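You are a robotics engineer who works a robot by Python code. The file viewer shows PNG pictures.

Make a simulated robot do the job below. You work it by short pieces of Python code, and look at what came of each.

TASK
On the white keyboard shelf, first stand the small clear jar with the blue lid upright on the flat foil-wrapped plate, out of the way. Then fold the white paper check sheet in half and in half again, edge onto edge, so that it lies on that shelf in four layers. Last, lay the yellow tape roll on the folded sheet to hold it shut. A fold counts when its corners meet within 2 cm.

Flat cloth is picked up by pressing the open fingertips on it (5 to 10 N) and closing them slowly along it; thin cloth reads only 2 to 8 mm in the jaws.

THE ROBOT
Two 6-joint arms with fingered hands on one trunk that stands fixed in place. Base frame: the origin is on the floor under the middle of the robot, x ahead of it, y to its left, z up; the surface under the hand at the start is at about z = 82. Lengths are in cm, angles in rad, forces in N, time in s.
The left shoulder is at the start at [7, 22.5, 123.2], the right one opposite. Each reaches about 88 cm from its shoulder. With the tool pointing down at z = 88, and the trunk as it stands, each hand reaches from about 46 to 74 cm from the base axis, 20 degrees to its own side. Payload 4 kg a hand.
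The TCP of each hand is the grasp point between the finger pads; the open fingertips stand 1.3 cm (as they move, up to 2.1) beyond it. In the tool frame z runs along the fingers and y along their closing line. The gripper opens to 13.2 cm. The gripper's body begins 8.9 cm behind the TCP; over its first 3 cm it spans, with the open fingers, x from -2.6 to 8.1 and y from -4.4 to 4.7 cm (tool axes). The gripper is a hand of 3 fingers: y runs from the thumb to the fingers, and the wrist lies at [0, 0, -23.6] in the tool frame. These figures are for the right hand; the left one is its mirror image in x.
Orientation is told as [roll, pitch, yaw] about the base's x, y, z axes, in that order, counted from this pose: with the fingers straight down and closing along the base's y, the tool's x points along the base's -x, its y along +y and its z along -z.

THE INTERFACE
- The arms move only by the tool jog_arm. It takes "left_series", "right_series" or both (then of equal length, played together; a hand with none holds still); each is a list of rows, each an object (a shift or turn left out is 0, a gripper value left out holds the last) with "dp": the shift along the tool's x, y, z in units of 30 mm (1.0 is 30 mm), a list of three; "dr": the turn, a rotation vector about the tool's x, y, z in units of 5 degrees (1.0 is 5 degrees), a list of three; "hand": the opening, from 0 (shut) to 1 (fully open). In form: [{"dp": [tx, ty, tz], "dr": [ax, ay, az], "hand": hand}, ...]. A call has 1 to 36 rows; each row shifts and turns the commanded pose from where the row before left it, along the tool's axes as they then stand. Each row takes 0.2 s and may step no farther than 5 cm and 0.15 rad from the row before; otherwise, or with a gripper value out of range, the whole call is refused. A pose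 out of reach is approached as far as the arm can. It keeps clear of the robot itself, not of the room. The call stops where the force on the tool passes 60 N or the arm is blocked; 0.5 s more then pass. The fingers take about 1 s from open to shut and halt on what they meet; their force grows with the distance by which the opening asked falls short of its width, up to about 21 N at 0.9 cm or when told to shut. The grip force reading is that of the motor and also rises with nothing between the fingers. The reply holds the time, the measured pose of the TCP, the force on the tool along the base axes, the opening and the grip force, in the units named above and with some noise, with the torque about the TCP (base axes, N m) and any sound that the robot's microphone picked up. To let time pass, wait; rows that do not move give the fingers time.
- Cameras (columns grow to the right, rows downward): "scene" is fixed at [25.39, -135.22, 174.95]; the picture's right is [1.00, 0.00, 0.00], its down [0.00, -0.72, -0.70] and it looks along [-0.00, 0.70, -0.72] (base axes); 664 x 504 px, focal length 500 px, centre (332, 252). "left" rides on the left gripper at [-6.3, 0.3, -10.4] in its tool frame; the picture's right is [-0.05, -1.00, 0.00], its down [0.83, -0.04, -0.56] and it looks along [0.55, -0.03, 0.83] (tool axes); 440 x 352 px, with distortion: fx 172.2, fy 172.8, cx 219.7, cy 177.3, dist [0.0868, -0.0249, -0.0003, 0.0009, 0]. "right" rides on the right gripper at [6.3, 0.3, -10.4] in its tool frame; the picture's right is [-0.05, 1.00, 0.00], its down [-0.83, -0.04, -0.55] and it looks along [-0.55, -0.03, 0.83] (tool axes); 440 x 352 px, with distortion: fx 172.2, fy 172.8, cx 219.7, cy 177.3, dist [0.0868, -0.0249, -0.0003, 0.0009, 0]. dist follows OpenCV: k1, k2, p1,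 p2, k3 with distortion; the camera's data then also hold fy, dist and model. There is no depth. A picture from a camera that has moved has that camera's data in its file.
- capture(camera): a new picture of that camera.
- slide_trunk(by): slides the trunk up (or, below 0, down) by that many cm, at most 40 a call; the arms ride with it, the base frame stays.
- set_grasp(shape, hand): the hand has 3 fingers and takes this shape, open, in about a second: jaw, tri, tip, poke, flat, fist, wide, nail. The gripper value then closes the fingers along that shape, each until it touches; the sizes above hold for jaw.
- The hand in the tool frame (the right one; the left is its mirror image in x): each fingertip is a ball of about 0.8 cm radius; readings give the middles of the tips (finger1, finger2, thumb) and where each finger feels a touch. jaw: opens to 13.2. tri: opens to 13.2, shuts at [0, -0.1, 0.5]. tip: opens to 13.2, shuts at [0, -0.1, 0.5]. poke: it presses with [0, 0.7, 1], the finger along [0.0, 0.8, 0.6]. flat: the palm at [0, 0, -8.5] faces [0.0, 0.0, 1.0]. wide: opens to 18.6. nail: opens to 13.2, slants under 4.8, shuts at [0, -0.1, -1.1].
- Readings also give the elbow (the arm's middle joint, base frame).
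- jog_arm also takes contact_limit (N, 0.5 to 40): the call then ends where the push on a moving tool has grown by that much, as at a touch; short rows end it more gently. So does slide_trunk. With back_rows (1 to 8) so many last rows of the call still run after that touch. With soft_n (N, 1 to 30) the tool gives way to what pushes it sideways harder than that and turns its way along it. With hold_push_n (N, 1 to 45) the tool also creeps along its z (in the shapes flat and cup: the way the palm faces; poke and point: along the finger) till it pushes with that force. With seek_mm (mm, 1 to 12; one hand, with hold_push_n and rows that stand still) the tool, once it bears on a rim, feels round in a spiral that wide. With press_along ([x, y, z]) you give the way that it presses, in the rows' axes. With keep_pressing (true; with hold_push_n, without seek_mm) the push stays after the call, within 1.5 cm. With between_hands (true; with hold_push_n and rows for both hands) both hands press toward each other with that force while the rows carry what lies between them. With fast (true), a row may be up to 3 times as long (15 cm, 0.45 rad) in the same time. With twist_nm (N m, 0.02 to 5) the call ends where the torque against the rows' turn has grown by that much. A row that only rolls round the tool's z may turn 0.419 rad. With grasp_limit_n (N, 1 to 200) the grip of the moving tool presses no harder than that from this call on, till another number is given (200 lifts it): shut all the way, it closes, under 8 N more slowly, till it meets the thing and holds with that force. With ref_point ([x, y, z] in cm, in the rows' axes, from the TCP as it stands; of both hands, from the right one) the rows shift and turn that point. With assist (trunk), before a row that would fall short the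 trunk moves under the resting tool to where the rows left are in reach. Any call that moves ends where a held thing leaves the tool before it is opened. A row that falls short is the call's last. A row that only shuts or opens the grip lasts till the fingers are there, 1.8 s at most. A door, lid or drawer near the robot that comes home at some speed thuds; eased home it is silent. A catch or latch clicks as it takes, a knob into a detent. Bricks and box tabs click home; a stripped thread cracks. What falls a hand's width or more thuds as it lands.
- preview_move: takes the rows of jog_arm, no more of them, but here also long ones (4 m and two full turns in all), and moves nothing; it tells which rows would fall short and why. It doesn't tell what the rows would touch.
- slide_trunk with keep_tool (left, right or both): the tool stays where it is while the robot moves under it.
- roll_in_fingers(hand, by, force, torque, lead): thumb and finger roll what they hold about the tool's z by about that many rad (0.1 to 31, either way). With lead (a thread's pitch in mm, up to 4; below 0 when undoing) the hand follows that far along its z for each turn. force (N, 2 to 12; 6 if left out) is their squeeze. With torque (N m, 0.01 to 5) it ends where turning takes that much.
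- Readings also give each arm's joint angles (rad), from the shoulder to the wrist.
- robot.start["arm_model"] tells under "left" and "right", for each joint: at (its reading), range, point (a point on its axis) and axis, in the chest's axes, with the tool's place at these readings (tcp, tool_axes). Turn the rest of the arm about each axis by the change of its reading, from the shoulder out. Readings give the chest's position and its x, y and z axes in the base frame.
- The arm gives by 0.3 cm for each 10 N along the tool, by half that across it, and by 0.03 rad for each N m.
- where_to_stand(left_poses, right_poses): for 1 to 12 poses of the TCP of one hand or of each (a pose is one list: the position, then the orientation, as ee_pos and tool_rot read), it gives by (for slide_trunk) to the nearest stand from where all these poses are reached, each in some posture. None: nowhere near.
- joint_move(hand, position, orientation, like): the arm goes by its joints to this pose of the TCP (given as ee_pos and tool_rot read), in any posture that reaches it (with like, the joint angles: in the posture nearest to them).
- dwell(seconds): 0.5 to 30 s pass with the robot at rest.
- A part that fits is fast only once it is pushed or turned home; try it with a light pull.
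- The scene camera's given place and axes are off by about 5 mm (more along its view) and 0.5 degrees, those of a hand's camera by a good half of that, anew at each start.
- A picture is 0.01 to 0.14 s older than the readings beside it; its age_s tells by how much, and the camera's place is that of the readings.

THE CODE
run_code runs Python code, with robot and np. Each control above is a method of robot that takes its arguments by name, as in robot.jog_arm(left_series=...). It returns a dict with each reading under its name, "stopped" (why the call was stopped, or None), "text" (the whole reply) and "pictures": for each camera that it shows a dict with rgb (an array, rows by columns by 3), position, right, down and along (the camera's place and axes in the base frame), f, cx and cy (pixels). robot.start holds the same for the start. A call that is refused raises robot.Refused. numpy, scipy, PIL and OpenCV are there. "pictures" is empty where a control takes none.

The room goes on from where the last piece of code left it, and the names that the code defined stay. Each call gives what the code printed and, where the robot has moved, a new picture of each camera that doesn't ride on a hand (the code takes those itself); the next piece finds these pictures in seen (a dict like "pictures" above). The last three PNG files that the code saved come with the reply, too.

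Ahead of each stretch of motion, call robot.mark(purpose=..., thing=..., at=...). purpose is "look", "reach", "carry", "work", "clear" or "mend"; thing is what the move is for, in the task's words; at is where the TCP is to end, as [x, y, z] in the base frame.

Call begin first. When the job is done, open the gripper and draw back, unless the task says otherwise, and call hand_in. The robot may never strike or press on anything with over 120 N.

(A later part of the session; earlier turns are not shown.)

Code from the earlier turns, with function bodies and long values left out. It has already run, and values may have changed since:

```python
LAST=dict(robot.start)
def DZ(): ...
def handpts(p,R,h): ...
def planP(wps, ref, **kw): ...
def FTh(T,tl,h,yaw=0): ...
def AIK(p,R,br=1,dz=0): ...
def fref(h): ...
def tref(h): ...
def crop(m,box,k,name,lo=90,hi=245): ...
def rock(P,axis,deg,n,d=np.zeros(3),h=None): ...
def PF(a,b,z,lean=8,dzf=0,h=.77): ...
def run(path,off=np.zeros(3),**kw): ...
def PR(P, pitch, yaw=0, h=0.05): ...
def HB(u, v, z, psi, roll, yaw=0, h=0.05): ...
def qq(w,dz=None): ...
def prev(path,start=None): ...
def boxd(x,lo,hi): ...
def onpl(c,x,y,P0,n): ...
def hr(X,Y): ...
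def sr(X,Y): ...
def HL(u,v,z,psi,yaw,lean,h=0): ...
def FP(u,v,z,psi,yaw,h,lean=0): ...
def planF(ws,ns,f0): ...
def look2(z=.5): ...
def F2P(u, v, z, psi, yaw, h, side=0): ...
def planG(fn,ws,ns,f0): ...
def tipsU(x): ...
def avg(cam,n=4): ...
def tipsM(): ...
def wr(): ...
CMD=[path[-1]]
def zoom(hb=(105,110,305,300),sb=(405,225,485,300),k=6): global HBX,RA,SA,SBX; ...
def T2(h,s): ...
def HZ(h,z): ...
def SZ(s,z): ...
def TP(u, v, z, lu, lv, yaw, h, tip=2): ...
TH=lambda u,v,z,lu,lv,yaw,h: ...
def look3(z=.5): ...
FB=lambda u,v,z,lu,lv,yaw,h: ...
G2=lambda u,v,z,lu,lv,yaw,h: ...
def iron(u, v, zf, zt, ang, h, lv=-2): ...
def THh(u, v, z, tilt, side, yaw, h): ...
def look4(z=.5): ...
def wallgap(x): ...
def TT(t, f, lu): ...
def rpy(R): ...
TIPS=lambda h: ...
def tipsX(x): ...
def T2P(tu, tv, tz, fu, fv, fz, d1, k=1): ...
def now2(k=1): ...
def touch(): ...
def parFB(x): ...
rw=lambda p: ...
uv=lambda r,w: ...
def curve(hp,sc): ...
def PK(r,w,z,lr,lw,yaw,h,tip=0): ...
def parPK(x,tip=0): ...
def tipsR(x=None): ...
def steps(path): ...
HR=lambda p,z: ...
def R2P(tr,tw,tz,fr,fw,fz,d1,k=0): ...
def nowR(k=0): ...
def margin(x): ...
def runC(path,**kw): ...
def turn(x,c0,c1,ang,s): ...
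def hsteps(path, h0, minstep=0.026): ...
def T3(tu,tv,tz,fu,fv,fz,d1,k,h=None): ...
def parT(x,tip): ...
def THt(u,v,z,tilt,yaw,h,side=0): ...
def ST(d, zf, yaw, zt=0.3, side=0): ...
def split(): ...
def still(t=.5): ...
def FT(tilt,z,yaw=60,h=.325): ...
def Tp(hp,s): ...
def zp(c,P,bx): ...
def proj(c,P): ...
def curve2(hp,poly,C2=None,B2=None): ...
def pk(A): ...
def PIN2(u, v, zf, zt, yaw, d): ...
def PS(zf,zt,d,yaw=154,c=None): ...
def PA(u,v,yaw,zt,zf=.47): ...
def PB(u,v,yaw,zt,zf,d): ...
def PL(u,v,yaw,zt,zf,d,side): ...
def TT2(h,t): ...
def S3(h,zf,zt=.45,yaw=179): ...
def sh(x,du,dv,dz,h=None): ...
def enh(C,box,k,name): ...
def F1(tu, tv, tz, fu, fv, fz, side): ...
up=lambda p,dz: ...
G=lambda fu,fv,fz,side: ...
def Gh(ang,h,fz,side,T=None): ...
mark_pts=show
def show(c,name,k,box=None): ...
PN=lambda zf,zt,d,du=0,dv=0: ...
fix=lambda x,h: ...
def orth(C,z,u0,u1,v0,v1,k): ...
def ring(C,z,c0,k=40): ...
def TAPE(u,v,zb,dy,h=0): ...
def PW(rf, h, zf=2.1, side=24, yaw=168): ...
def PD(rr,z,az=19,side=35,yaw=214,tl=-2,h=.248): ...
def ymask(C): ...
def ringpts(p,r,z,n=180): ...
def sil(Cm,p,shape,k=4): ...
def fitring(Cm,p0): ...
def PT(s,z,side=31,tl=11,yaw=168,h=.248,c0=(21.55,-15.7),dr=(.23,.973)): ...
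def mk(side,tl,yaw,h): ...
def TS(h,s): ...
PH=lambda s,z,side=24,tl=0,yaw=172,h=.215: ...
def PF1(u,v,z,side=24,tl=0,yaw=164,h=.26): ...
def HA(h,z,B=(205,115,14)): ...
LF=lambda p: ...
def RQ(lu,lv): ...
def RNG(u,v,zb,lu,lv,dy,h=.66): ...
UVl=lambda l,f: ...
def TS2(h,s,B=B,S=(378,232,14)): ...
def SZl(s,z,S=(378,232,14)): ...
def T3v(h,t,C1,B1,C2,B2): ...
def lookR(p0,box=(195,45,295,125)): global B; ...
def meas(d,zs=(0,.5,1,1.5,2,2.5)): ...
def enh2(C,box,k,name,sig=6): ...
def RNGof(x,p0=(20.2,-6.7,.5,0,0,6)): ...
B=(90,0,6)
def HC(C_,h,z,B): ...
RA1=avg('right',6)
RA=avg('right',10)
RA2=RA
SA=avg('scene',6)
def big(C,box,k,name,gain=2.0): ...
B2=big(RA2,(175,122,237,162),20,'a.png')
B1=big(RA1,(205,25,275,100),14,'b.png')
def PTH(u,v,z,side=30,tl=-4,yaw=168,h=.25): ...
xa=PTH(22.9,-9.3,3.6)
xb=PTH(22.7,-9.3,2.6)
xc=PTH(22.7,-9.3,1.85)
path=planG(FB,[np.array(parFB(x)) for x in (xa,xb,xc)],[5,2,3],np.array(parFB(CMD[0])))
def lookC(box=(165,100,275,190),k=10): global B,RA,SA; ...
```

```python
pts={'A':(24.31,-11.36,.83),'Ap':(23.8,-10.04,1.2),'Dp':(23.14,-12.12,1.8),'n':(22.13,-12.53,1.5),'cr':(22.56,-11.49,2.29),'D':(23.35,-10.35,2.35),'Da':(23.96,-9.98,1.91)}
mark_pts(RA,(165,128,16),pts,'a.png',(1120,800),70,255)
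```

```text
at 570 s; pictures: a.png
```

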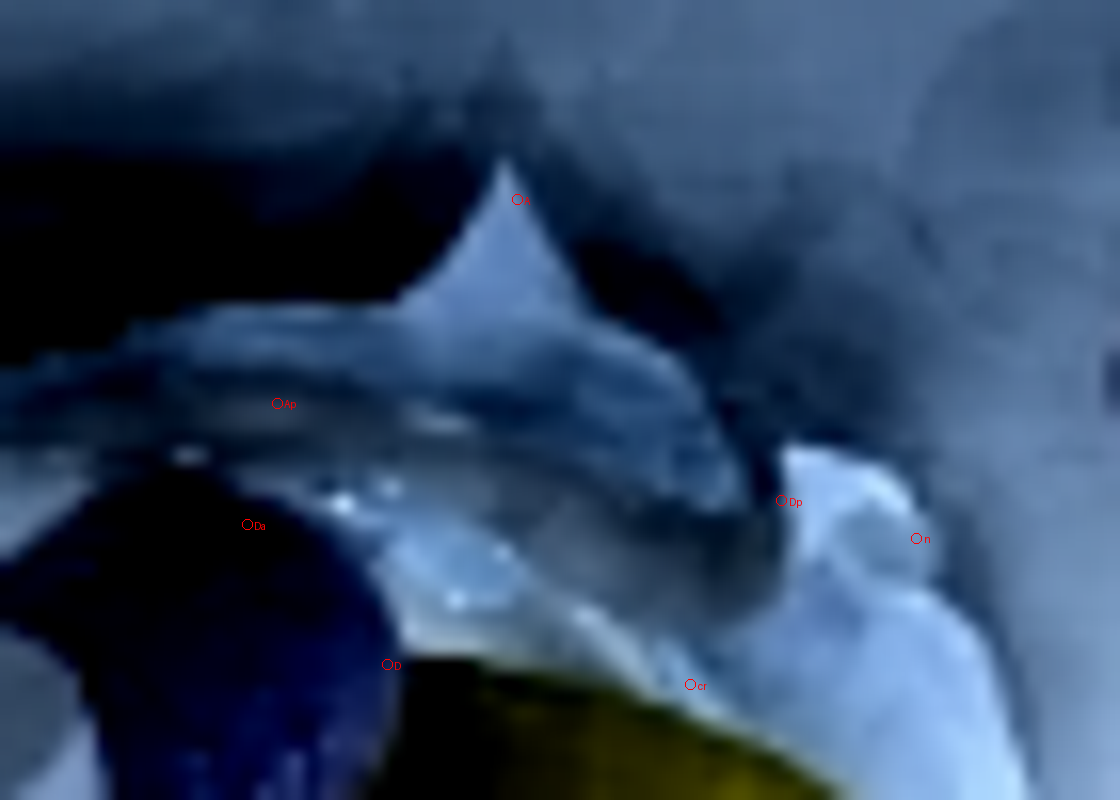

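```python
f0=np.array([22.7,-9.3,1.85,30,-4,168,.25])
path=planG(PTH,[[22.7,-9.3,1.58,30,-7,168,.25],[22.7,-9.3,1.58,30,-7,168,.12]],[3,5],f0)
print(tipsX(path[2]).round(2),tipsX(path[-1]).round(2))
robot.mark(purpose='mend',thing='corner of the folded check sheet',at=[float(a) for a in path[-1][0]])
runC(path+[path[-1]]*3,grasp_limit_n=3)
print(LAST['right_fingertips'])
lookC()
```

```text
[[ 22.79 -14.47   1.47]
 [ 20.74 -13.95   2.69]
 [ 22.7   -9.3    1.58]] [[ 23.09 -12.79   1.27]
 [ 21.04 -12.27   2.49]
 [ 22.7   -9.3    1.58]]
t 572.4 stop None w 1.87 gf 2.9 q [1.848, 0.293, 0.0, 1.1, 2.522, 1.091, -2.021]
[[23.21, -12.72, 1.29], [21.2, -12.28, 2.48], [22.78, -9.52, 1.59]] ('F uvz', array([0.2, 0.2, 0.2]), 'M uvz', array([ 0.01, -0.01, -0.07])) mean [-0.19, -0.17, 0.24] touch None
[[1.19, 1.52, 0.38], [-1.19, 1.58, 0.38], [0.0, -1.5, 0.31]]
at 572 s; pictures: scene, a.png, b.png
```

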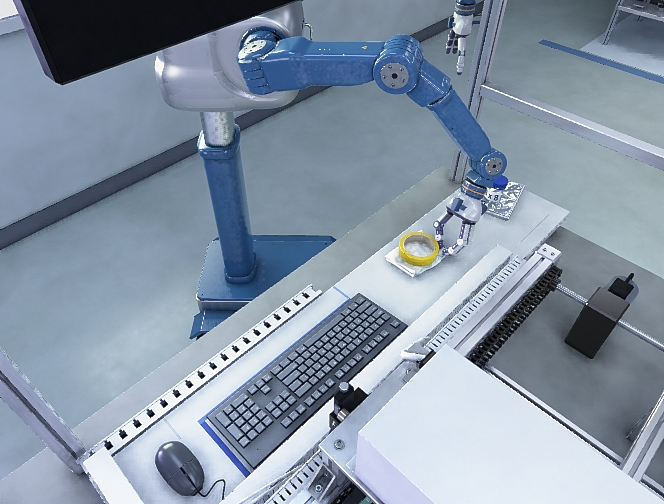

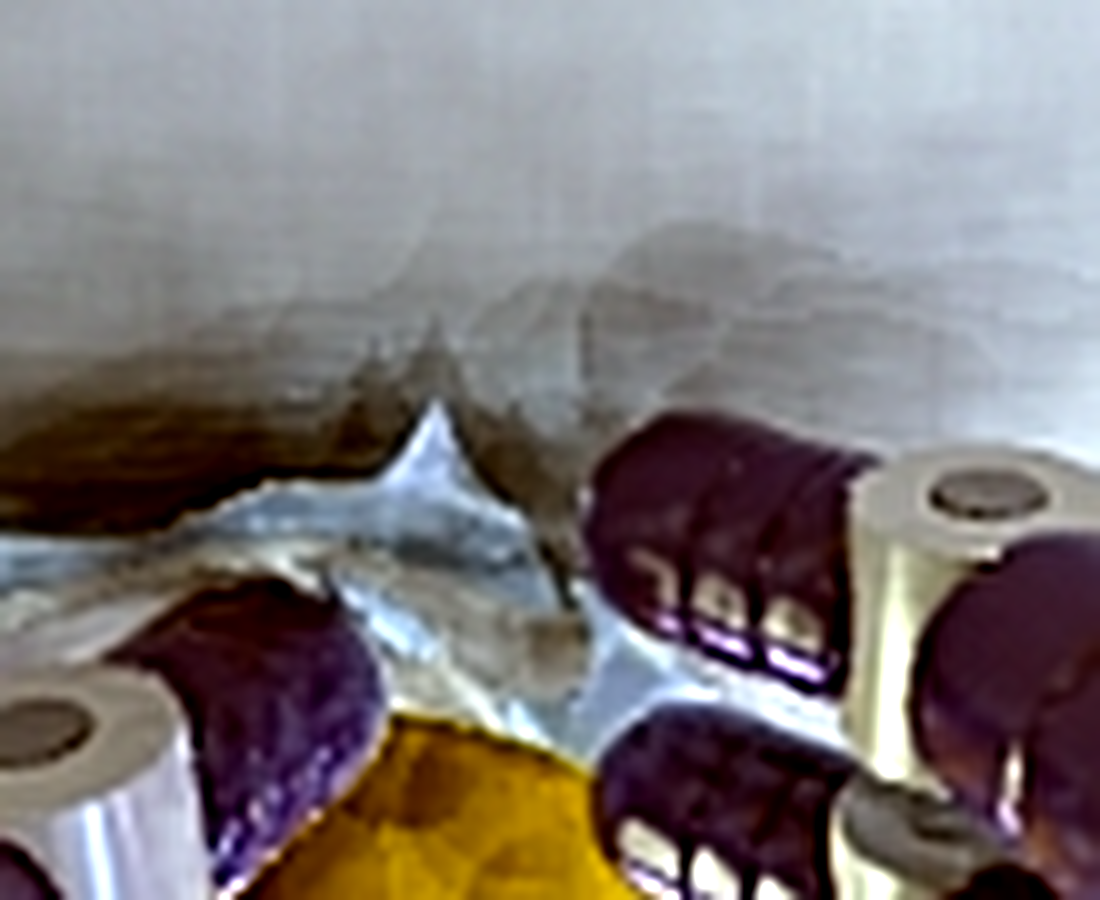

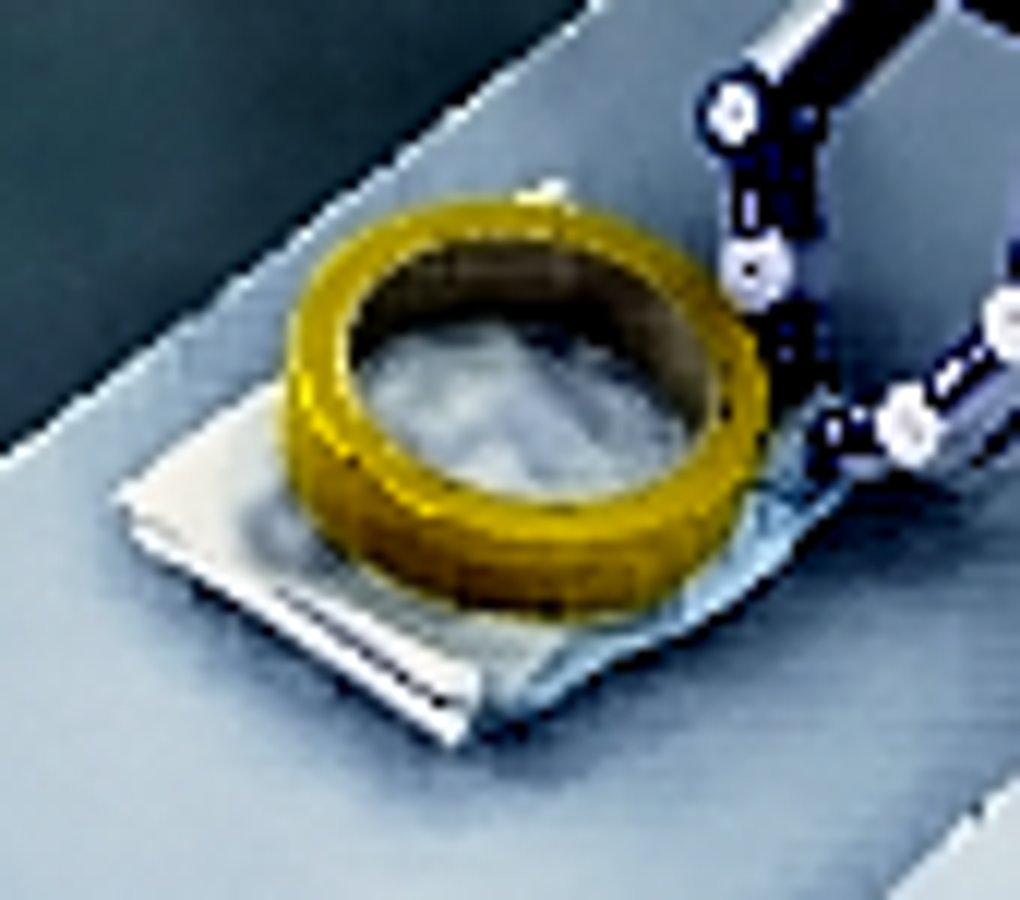

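```python
mark_pts(RA,(180,128,16),pts,'a.png',(1120,900),70,255)
B=(180,128,16)
```

```text
at 572 s; pictures: a.png
```

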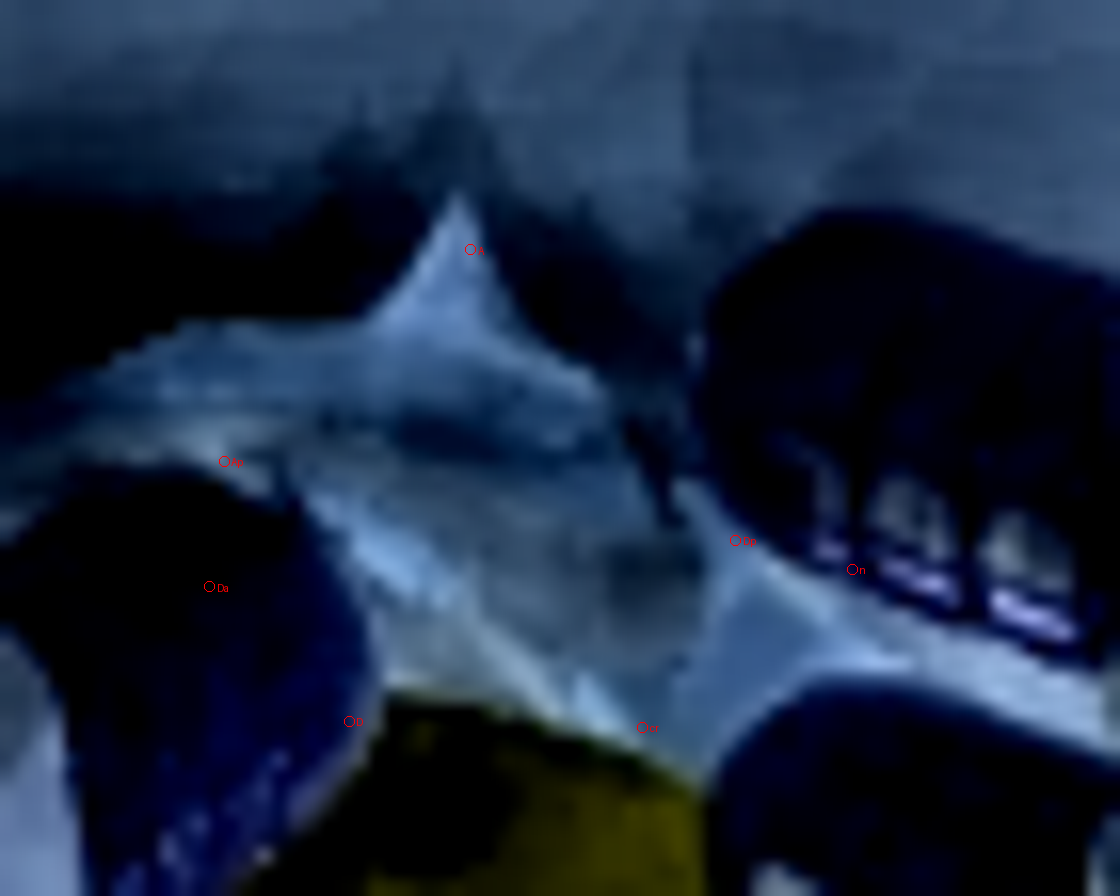

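```python
f0=np.array([22.7,-9.3,1.58,30,-7,168,.12])
path=planG(PTH,[[22.7,-9.85,2.55,31,-9,167,.12],[22.35,-10.0,2.65,33,-11,160,.12],[22.3,-9.85,2.05,33,-11,160,.12]],[3,3,3],f0)
for x in path[2::3]: T=tipsX(x);print(T.round(2).tolist(),np.linalg.norm(T[:,:2]-[17.45,-6.6],axis=1).round(2),margin(x))
robot.mark(purpose='mend',thing='corner of the folded check sheet',at=[float(a) for a in path[-1][0]])
runC(path+[path[-1]]*2,grasp_limit_n=3)
print(LAST['right_fingertips'])
lookC();mark_pts(RA,(180,128,16),pts,'a.png',(1120,900),70,255)
```

```text
[[23.05, -13.35, 2.33], [21.04, -12.78, 3.58], [22.7, -9.85, 2.55]] [8.77 7.15 6.17] (0.37, 2.49)
[[22.29, -13.52, 2.5], [20.41, -12.7, 3.82], [22.35, -10.0, 2.65]] [8.44 6.78 5.96] (0.34, 2.52)
[[22.24, -13.37, 1.9], [20.36, -12.55, 3.22], [22.3, -9.85, 2.05]] [8.29 6.62 5.84] (0.34, 2.53)
SHORT []
t 573.5 stop stopped in row 4 (right hand): the held thing left the tool; the commanded pose is now the measured one w 1.66 gf 3.4 q [1.866, 0.293, 0.0, 1.112, 2.501, 1.091, -2.007]
[[23.1, -13.17, 1.96], [21.14, -12.72, 3.2], [22.74, -9.96, 2.36]] ('F uvz', array([-0. , -0.8,  0. ]), 'M uvz', array([ 0.01,  0.01, -0.01])) mean None touch None
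[[1.2, 1.51, 0.54], [-1.16, 1.58, 0.47], [0.0, -1.5, 0.31]]
at 573 s; pictures: scene, b.png, a.png
```

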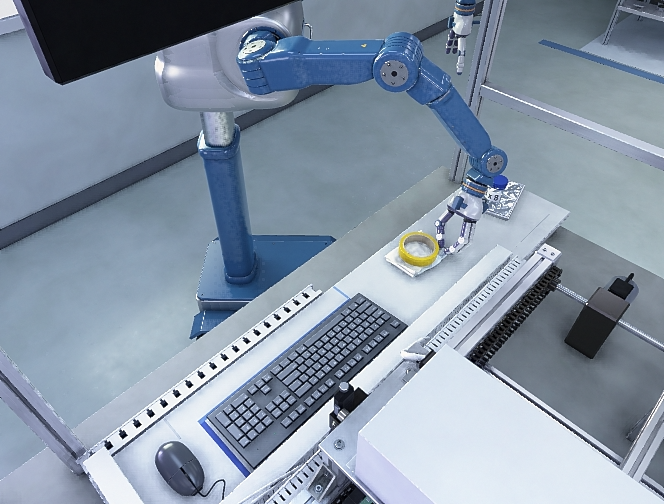

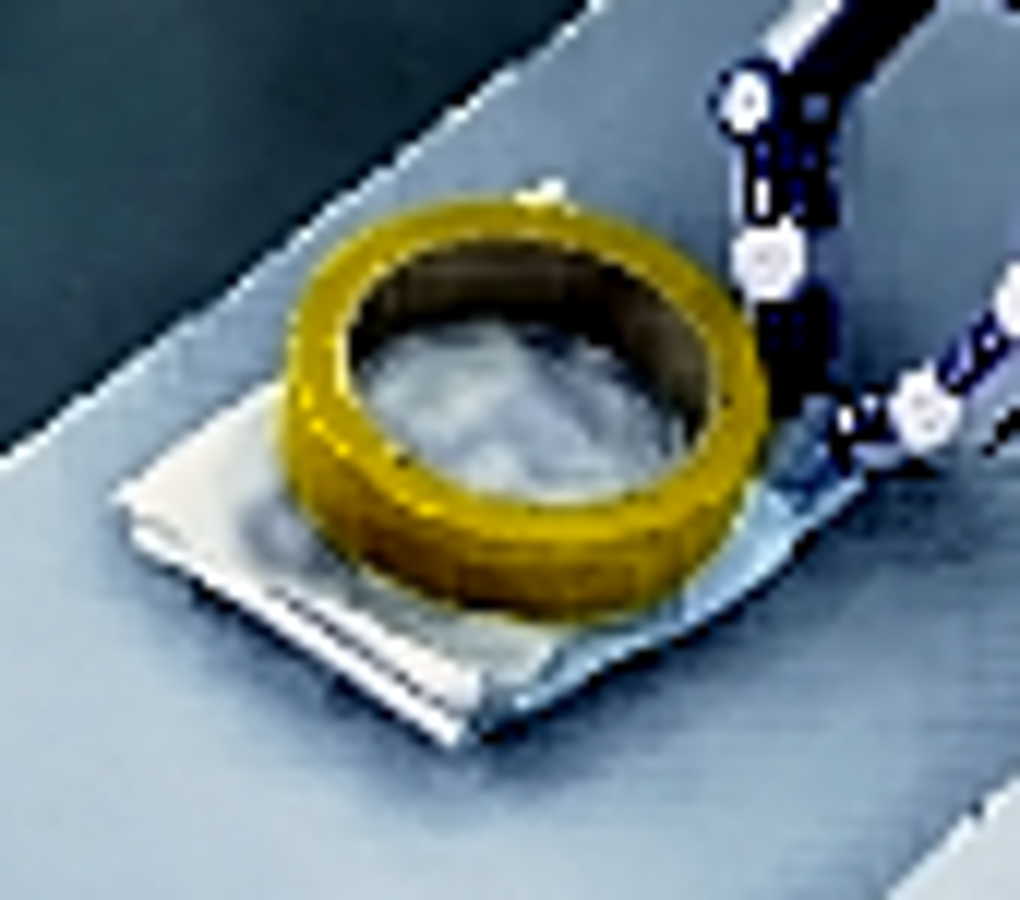

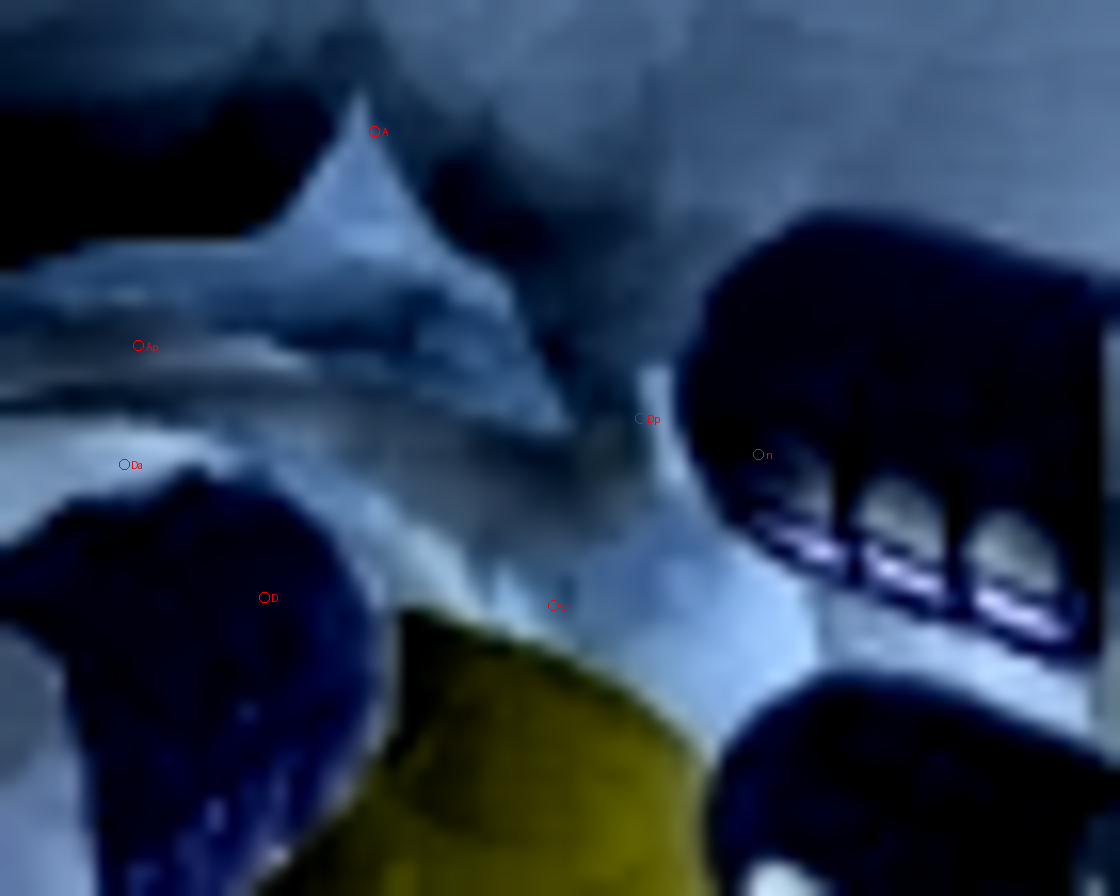

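```python
pa=[PTH(22.7,-10.0,2.6,31,-9,166,.12),PTH(22.35,-10.0,2.65,33,-11,160,.12),PTH(22.3,-9.85,2.0,33,-11,160,.12)]
path=planG(FB,[np.array(parFB(x)) for x in pa],[1,3,3],np.array(parFB(CMD[0])))
runC(path+[path[-1]]*2,grasp_limit_n=3)
print(LAST['right_fingertips'])
lookC();mark_pts(RA,(180,128,16),pts,'a.png',(1120,900),70,255)
```

```text
t 575.4 stop None w 1.58 gf 0.2 q [1.796, 0.279, 0.0, 1.004, 2.524, 1.197, -1.904]
[[22.28, -13.25, 1.69], [20.4, -12.46, 3.12], [22.3, -9.82, 1.94]] ('F uvz', array([-0.5,  0.2, -0.1]), 'M uvz', array([ 0.02, -0.02,  0.05])) mean [0.24, -0.05, -0.18] touch None
[[1.25, 1.55, 0.6], [-1.24, 1.62, 0.52], [-0.05, -1.63, 0.43]]
at 575 s; pictures: scene, b.png, a.png
```

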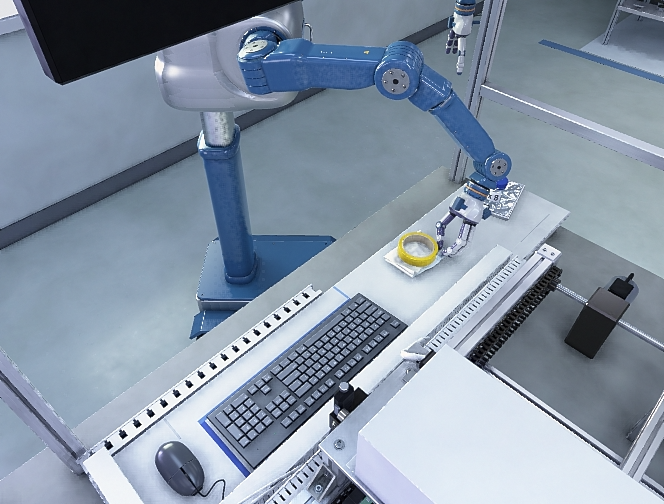

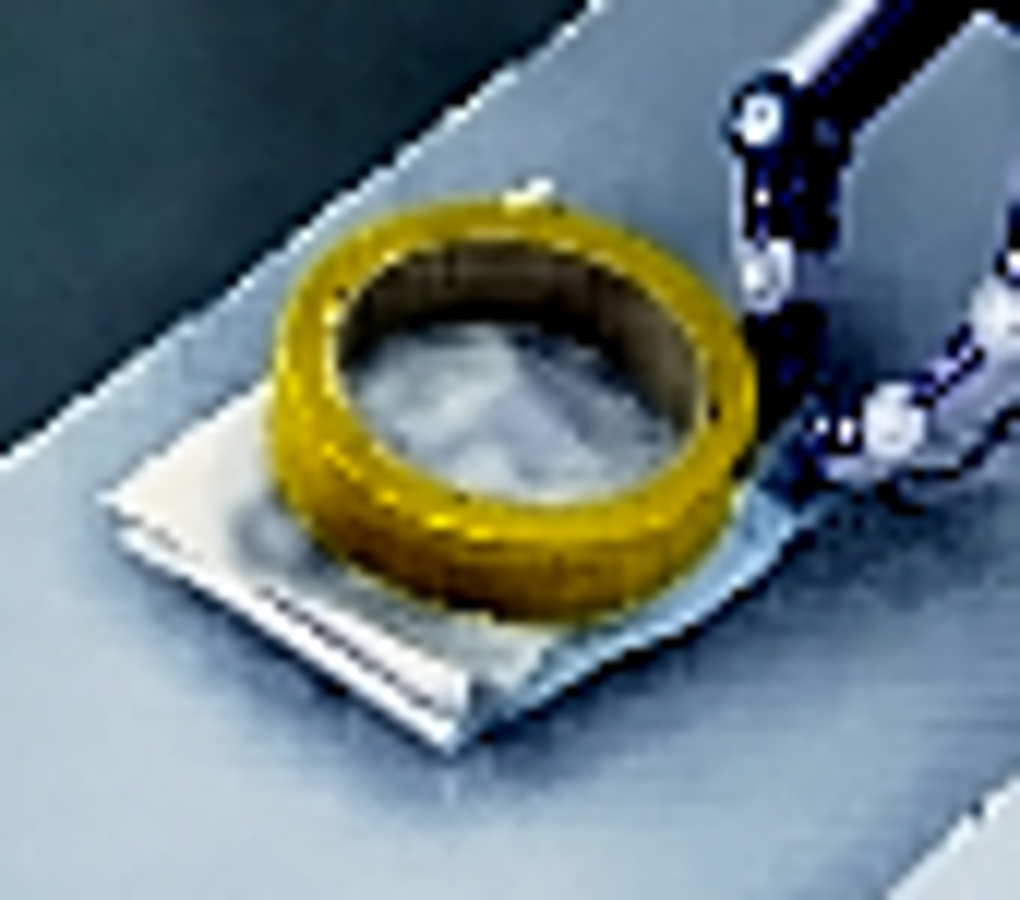

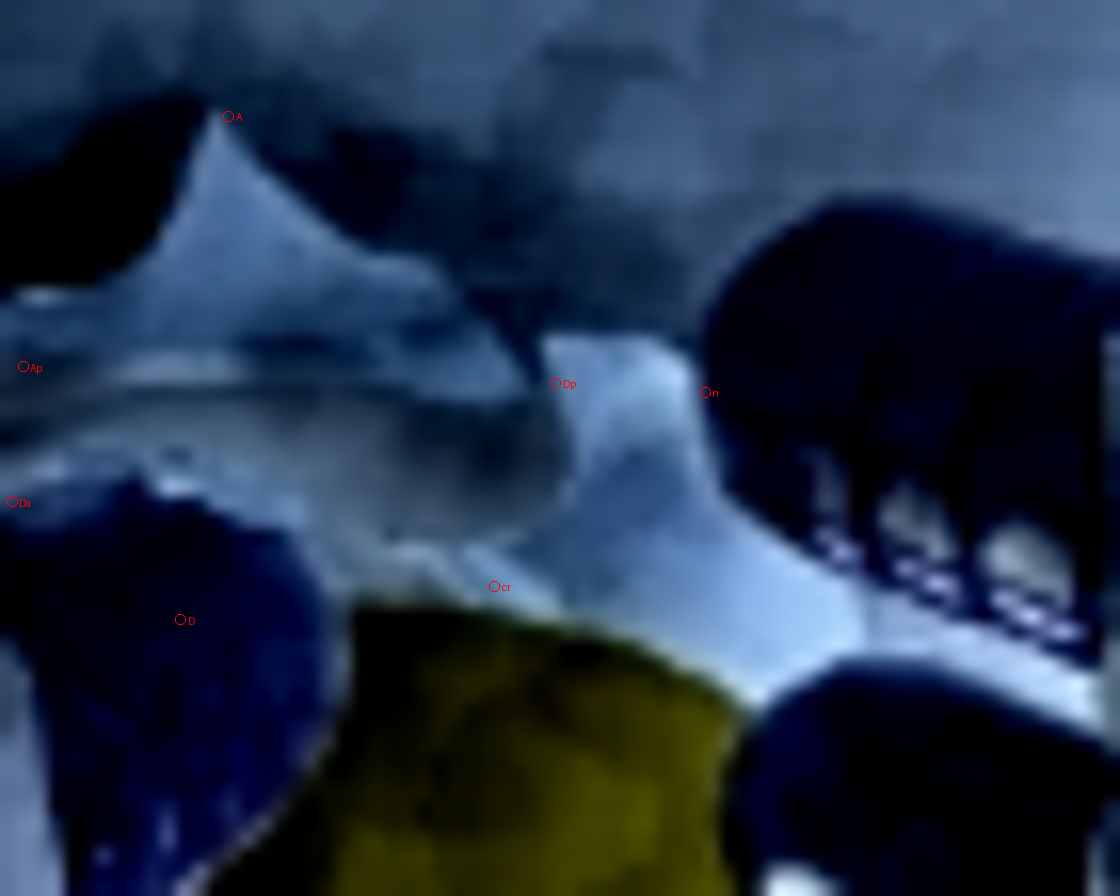

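```python
f0=np.array([22.3,-9.85,2.0,33,-11,160,.12])
path=planG(PTH,[[22.3,-9.9,1.95,33,-12,159,.04]],[4],f0)
print(tipsX(path[-1]).round(2))
robot.mark(purpose='work',thing='corner of the folded check sheet',at=[float(a) for a in path[-1][0]])
runC(path+[path[-1]]*3,grasp_limit_n=3)
print(LAST['right_fingertips'])
lookC();mark_pts(RA,(180,128,16),pts,'a.png',(1120,900),70,255)
```

```text
[[ 22.51 -12.43   1.65]
 [ 20.65 -11.57   2.97]
 [ 22.3   -9.9    1.95]]
t 577.2 stop None w 0.56 gf 2.3 q [1.805, 0.271, 0.0, 1.028, 2.515, 1.187, -1.868]
[[22.41, -12.15, 1.7], [20.66, -11.24, 2.94], [22.26, -9.88, 2.1]] ('F uvz', array([-0.3,  0.3, -0.9]), 'M uvz', array([0.01, 0.01, 0.02])) mean [0.05, 0.04, 0.2] touch None
[[1.16, 0.86, 0.53], [-1.17, 0.78, 0.54], [0.01, -1.13, 0.32]]
at 577 s; pictures: scene, b.png, a.png
```

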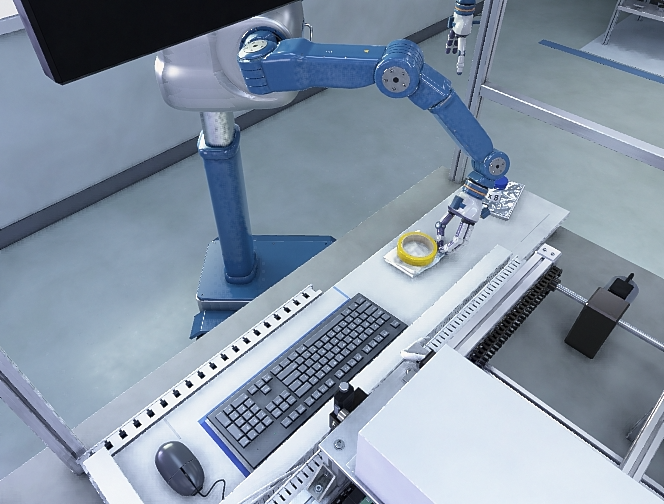

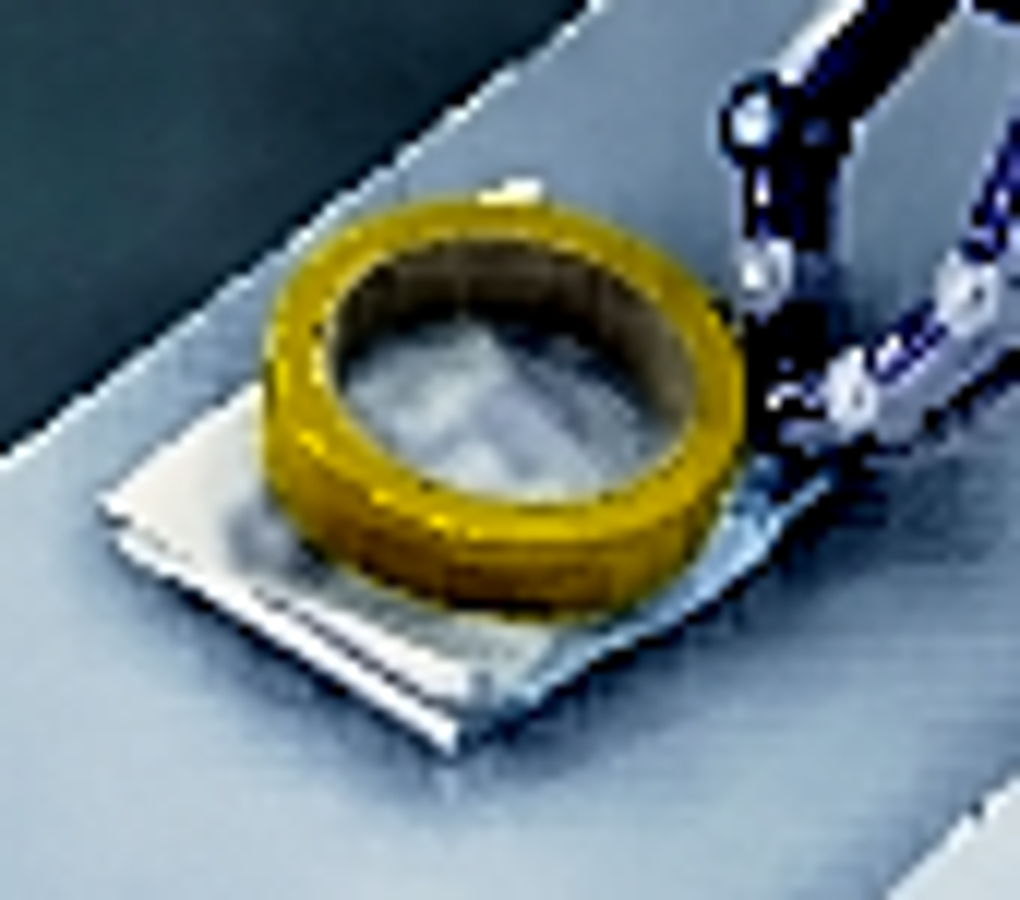

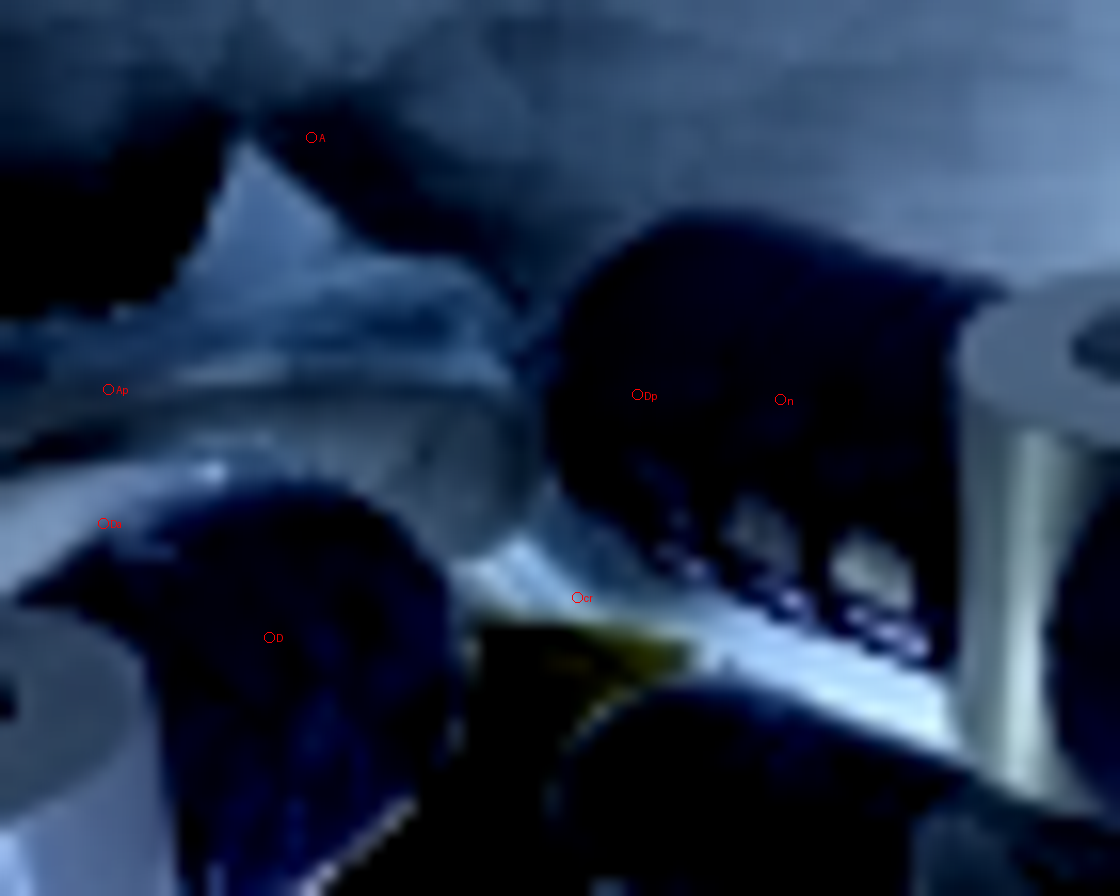

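```python
f0=np.array([22.3,-9.9,1.95,33,-12,159,.04])
path=planG(PTH,[[22.3,-10.0,2.08,33,8,162,0]],[6],f0)
print(tipsX(path[-1]).round(2),margin(path[-1]),wallgap(path[-1]),steps(path))
robot.mark(purpose='work',thing='corner of the folded check sheet',at=[float(a) for a in path[-1][0]])
runC(path+[path[-1]]*2,grasp_limit_n=3)
print(LAST['right_fingertips'])
lookC();mark_pts(RA,(180,128,16),pts,'a.png',(1120,900),70,255)
```

```text
[[ 22.65 -11.84   1.11]
 [ 20.67 -11.3    2.43]
 [ 22.3  -10.     2.08]] (0.02, 2.84) 2.74 0.056
Traceback (most recent call last):
  File "code483", line 6, in <module>
    runC(path+[path[-1]]*2,grasp_limit_n=3)
    ~~~~^^^^^^^^^^^^^^^^^^^^^^^^^^^^^^^^^^^
  File "code232", line 3, in runC
    if m<.03 or steps(path)>.148: raise Exception('margin %.2f step %.3f'%(m,steps(path)))
                                  ^^^^^^^^^^^^^^^^^^^^^^^^^^^^^^^^^^^^^^^^^^^^^^^^^^^^^^^^
Exception: margin 0.02 step 0.056
at 577 s; pictures: none, as the robot has not moved
```

```python
for side,tl,yaw in ((33,3,162),(29,6,162),(29,8,166),(25,10,166),(33,5,168)):
    x=PTH(22.3,-10,2.05,side,tl,yaw,0);o=AIK(x[0],x[1],1,DZ());print(side,tl,yaw,tipsX(x).round(2).tolist(),o[0].round(2),round(o[1],2))
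```

```text
33 3 162 [[22.67, -11.9, 1.22], [20.72, -11.31, 2.55], [22.3, -10.0, 2.05]] [ 1.67  0.33  0.73  2.75  1.4  -2.2 ] 0.11
29 6 162 [[22.71, -11.89, 1.2], [20.66, -11.29, 2.38], [22.3, -10.0, 2.05]] [ 1.71  0.36  0.77  2.8   1.36 -2.24] 0.06
29 8 166 [[22.83, -11.83, 1.14], [20.74, -11.4, 2.32], [22.3, -10.0, 2.05]] [ 1.7   0.36  0.75  2.8   1.37 -2.31] 0.06
25 10 166 [[22.88, -11.83, 1.16], [20.71, -11.38, 2.18], [22.3, -10.0, 2.05]] [ 1.73  0.39  0.8   2.85  1.33 -2.35] 0.02
33 5 168 [[22.86, -11.83, 1.16], [20.84, -11.46, 2.49], [22.3, -10.0, 2.05]] [ 1.69  0.32  0.76  2.73  1.38 -2.27] 0.14
at 577 s; pictures: none, as the robot has not moved
```

```python
path=planG(PTH,[[22.25,-10.0,2.02,33,5,165,0]],[6],f0)
robot.mark(purpose='work',thing='corner of the folded check sheet',at=[float(a) for a in path[-1][0]])
runC(path+[path[-1]]*2,grasp_limit_n=3)
print(LAST['right_fingertips'])
lookC();mark_pts(RA,(180,128,16),pts,'a.png',(1120,900),70,255)
```

```text
t 579.7 stop None w 0.26 gf 3.3 q [1.66, 0.323, 0.0, 0.7, 2.756, 1.431, -2.251]
[[22.65, -11.75, 1.46], [20.71, -11.09, 2.71], [22.14, -9.99, 2.38]] ('F uvz', array([-0.4, -0.4, -0.1]), 'M uvz', array([ 0.01, -0.02, -0.01])) mean [-0.1, 0.16, 0.39] touch None
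[[1.22, 0.67, 0.42], [-1.17, 0.49, 0.52], [-0.05, -0.94, 0.32]]
at 580 s; pictures: scene, b.png, a.png
```

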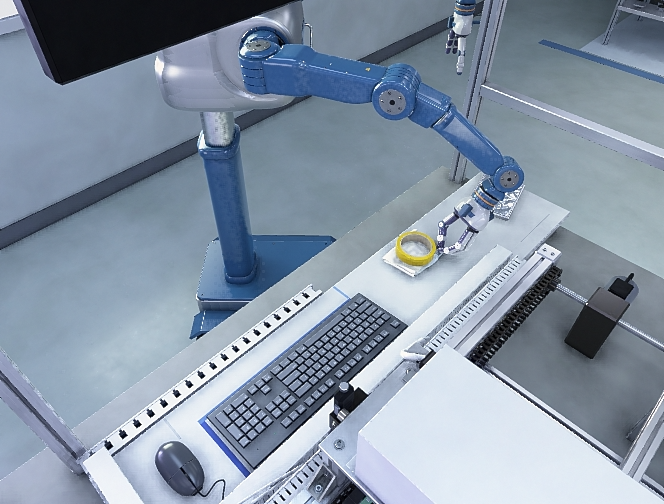

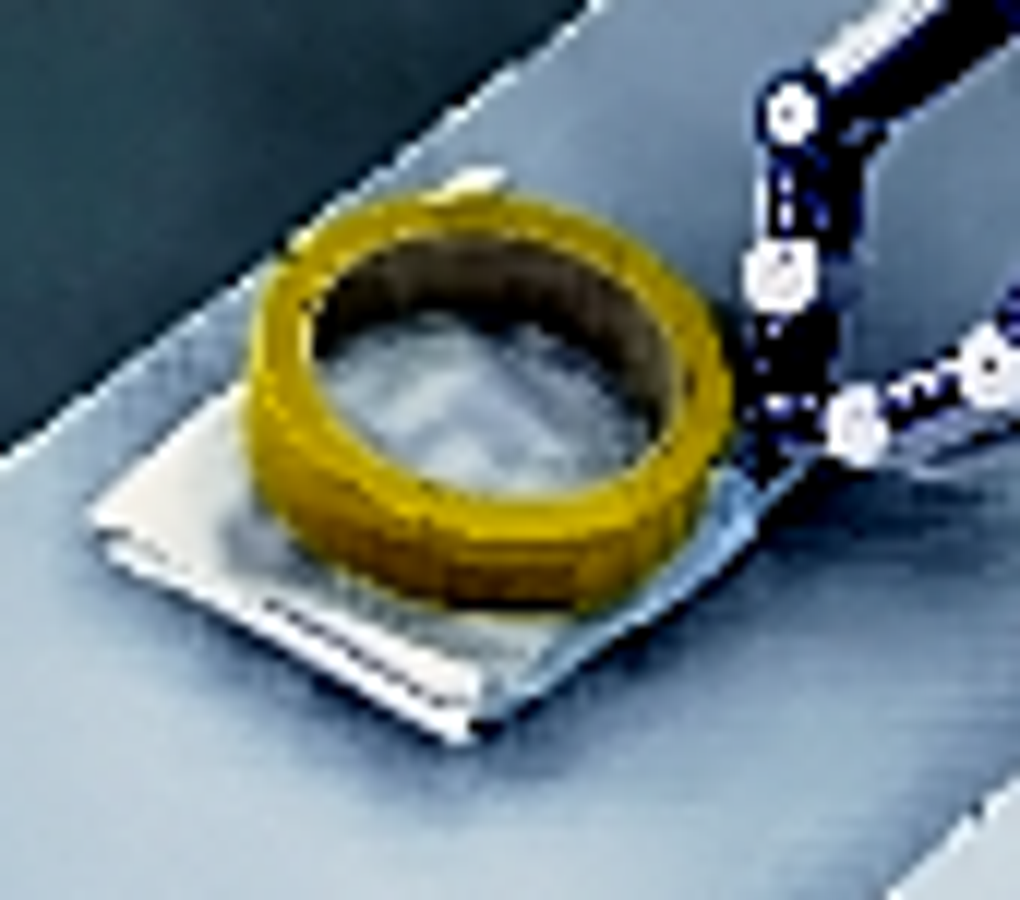

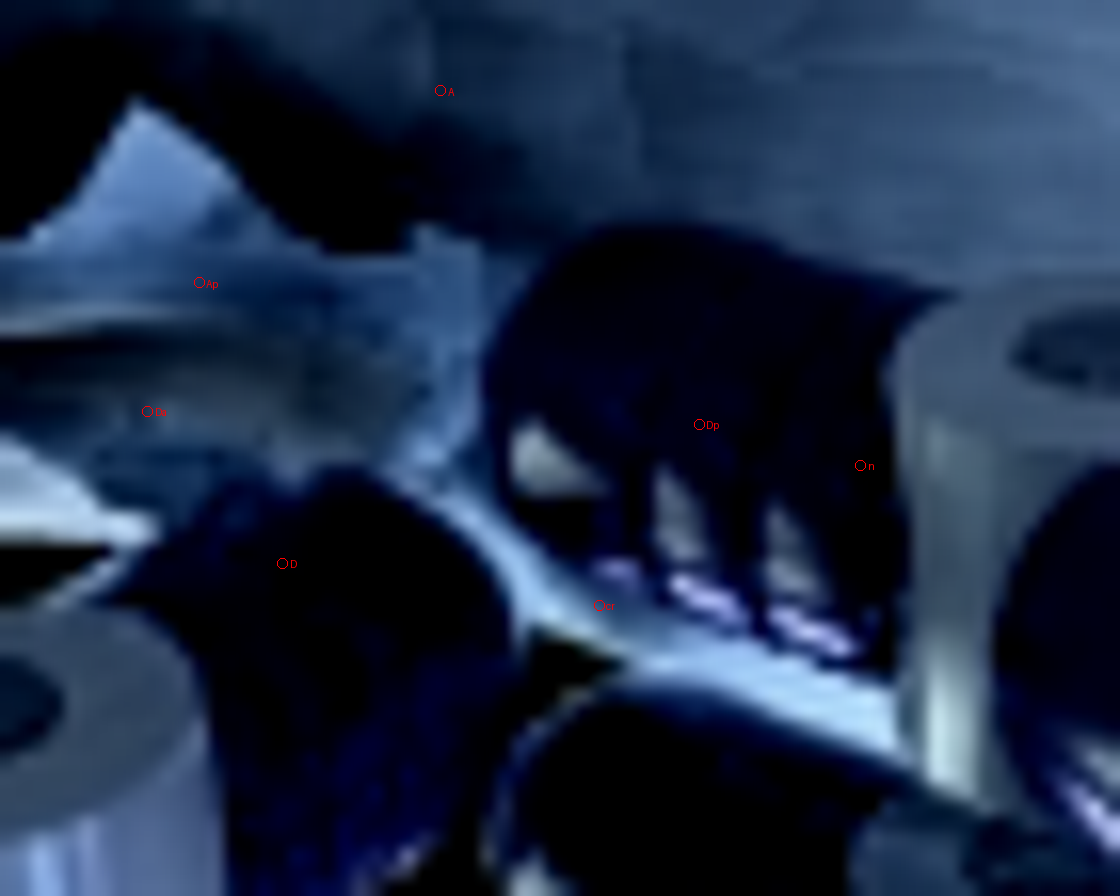

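```python
x0=CMD[0]
path=[sh(x0,0,-.8*s,-.5*min(1,1.2*s)) for s in (.15,.35,.55,.75,.9,1,1,1)]
print(margin(path[-1]))
robot.mark(purpose='work',thing='corner of the folded check sheet',at=[float(a) for a in path[-1][0]])
runC(path,grasp_limit_n=3)
print(LAST['right_fingertips'])
lookC();mark_pts(RA,(175,125,16),pts,'a.png',(1120,900),70,255)
```

```text
(0.09, 2.78)
SHORT []
t 580.9 stop stopped in row 4 (right hand): the held thing left the tool; the commanded pose is now the measured one w 0.0 gf 0.8 q [1.649, 0.321, 0.0, 0.688, 2.758, 1.426, -2.251]
[[22.72, -11.85, 0.94], [20.83, -11.2, 2.24], [22.16, -10.55, 1.76]] ('F uvz', array([-0.3, -0.3,  1.2]), 'M uvz', array([-0.01, -0.02,  0.  ])) mean None touch None
[[1.21, 0.52, 0.59], [-1.17, 0.34, 0.61], [0.04, -0.62, 0.48]]
at 581 s; pictures: scene, b.png, a.png
```

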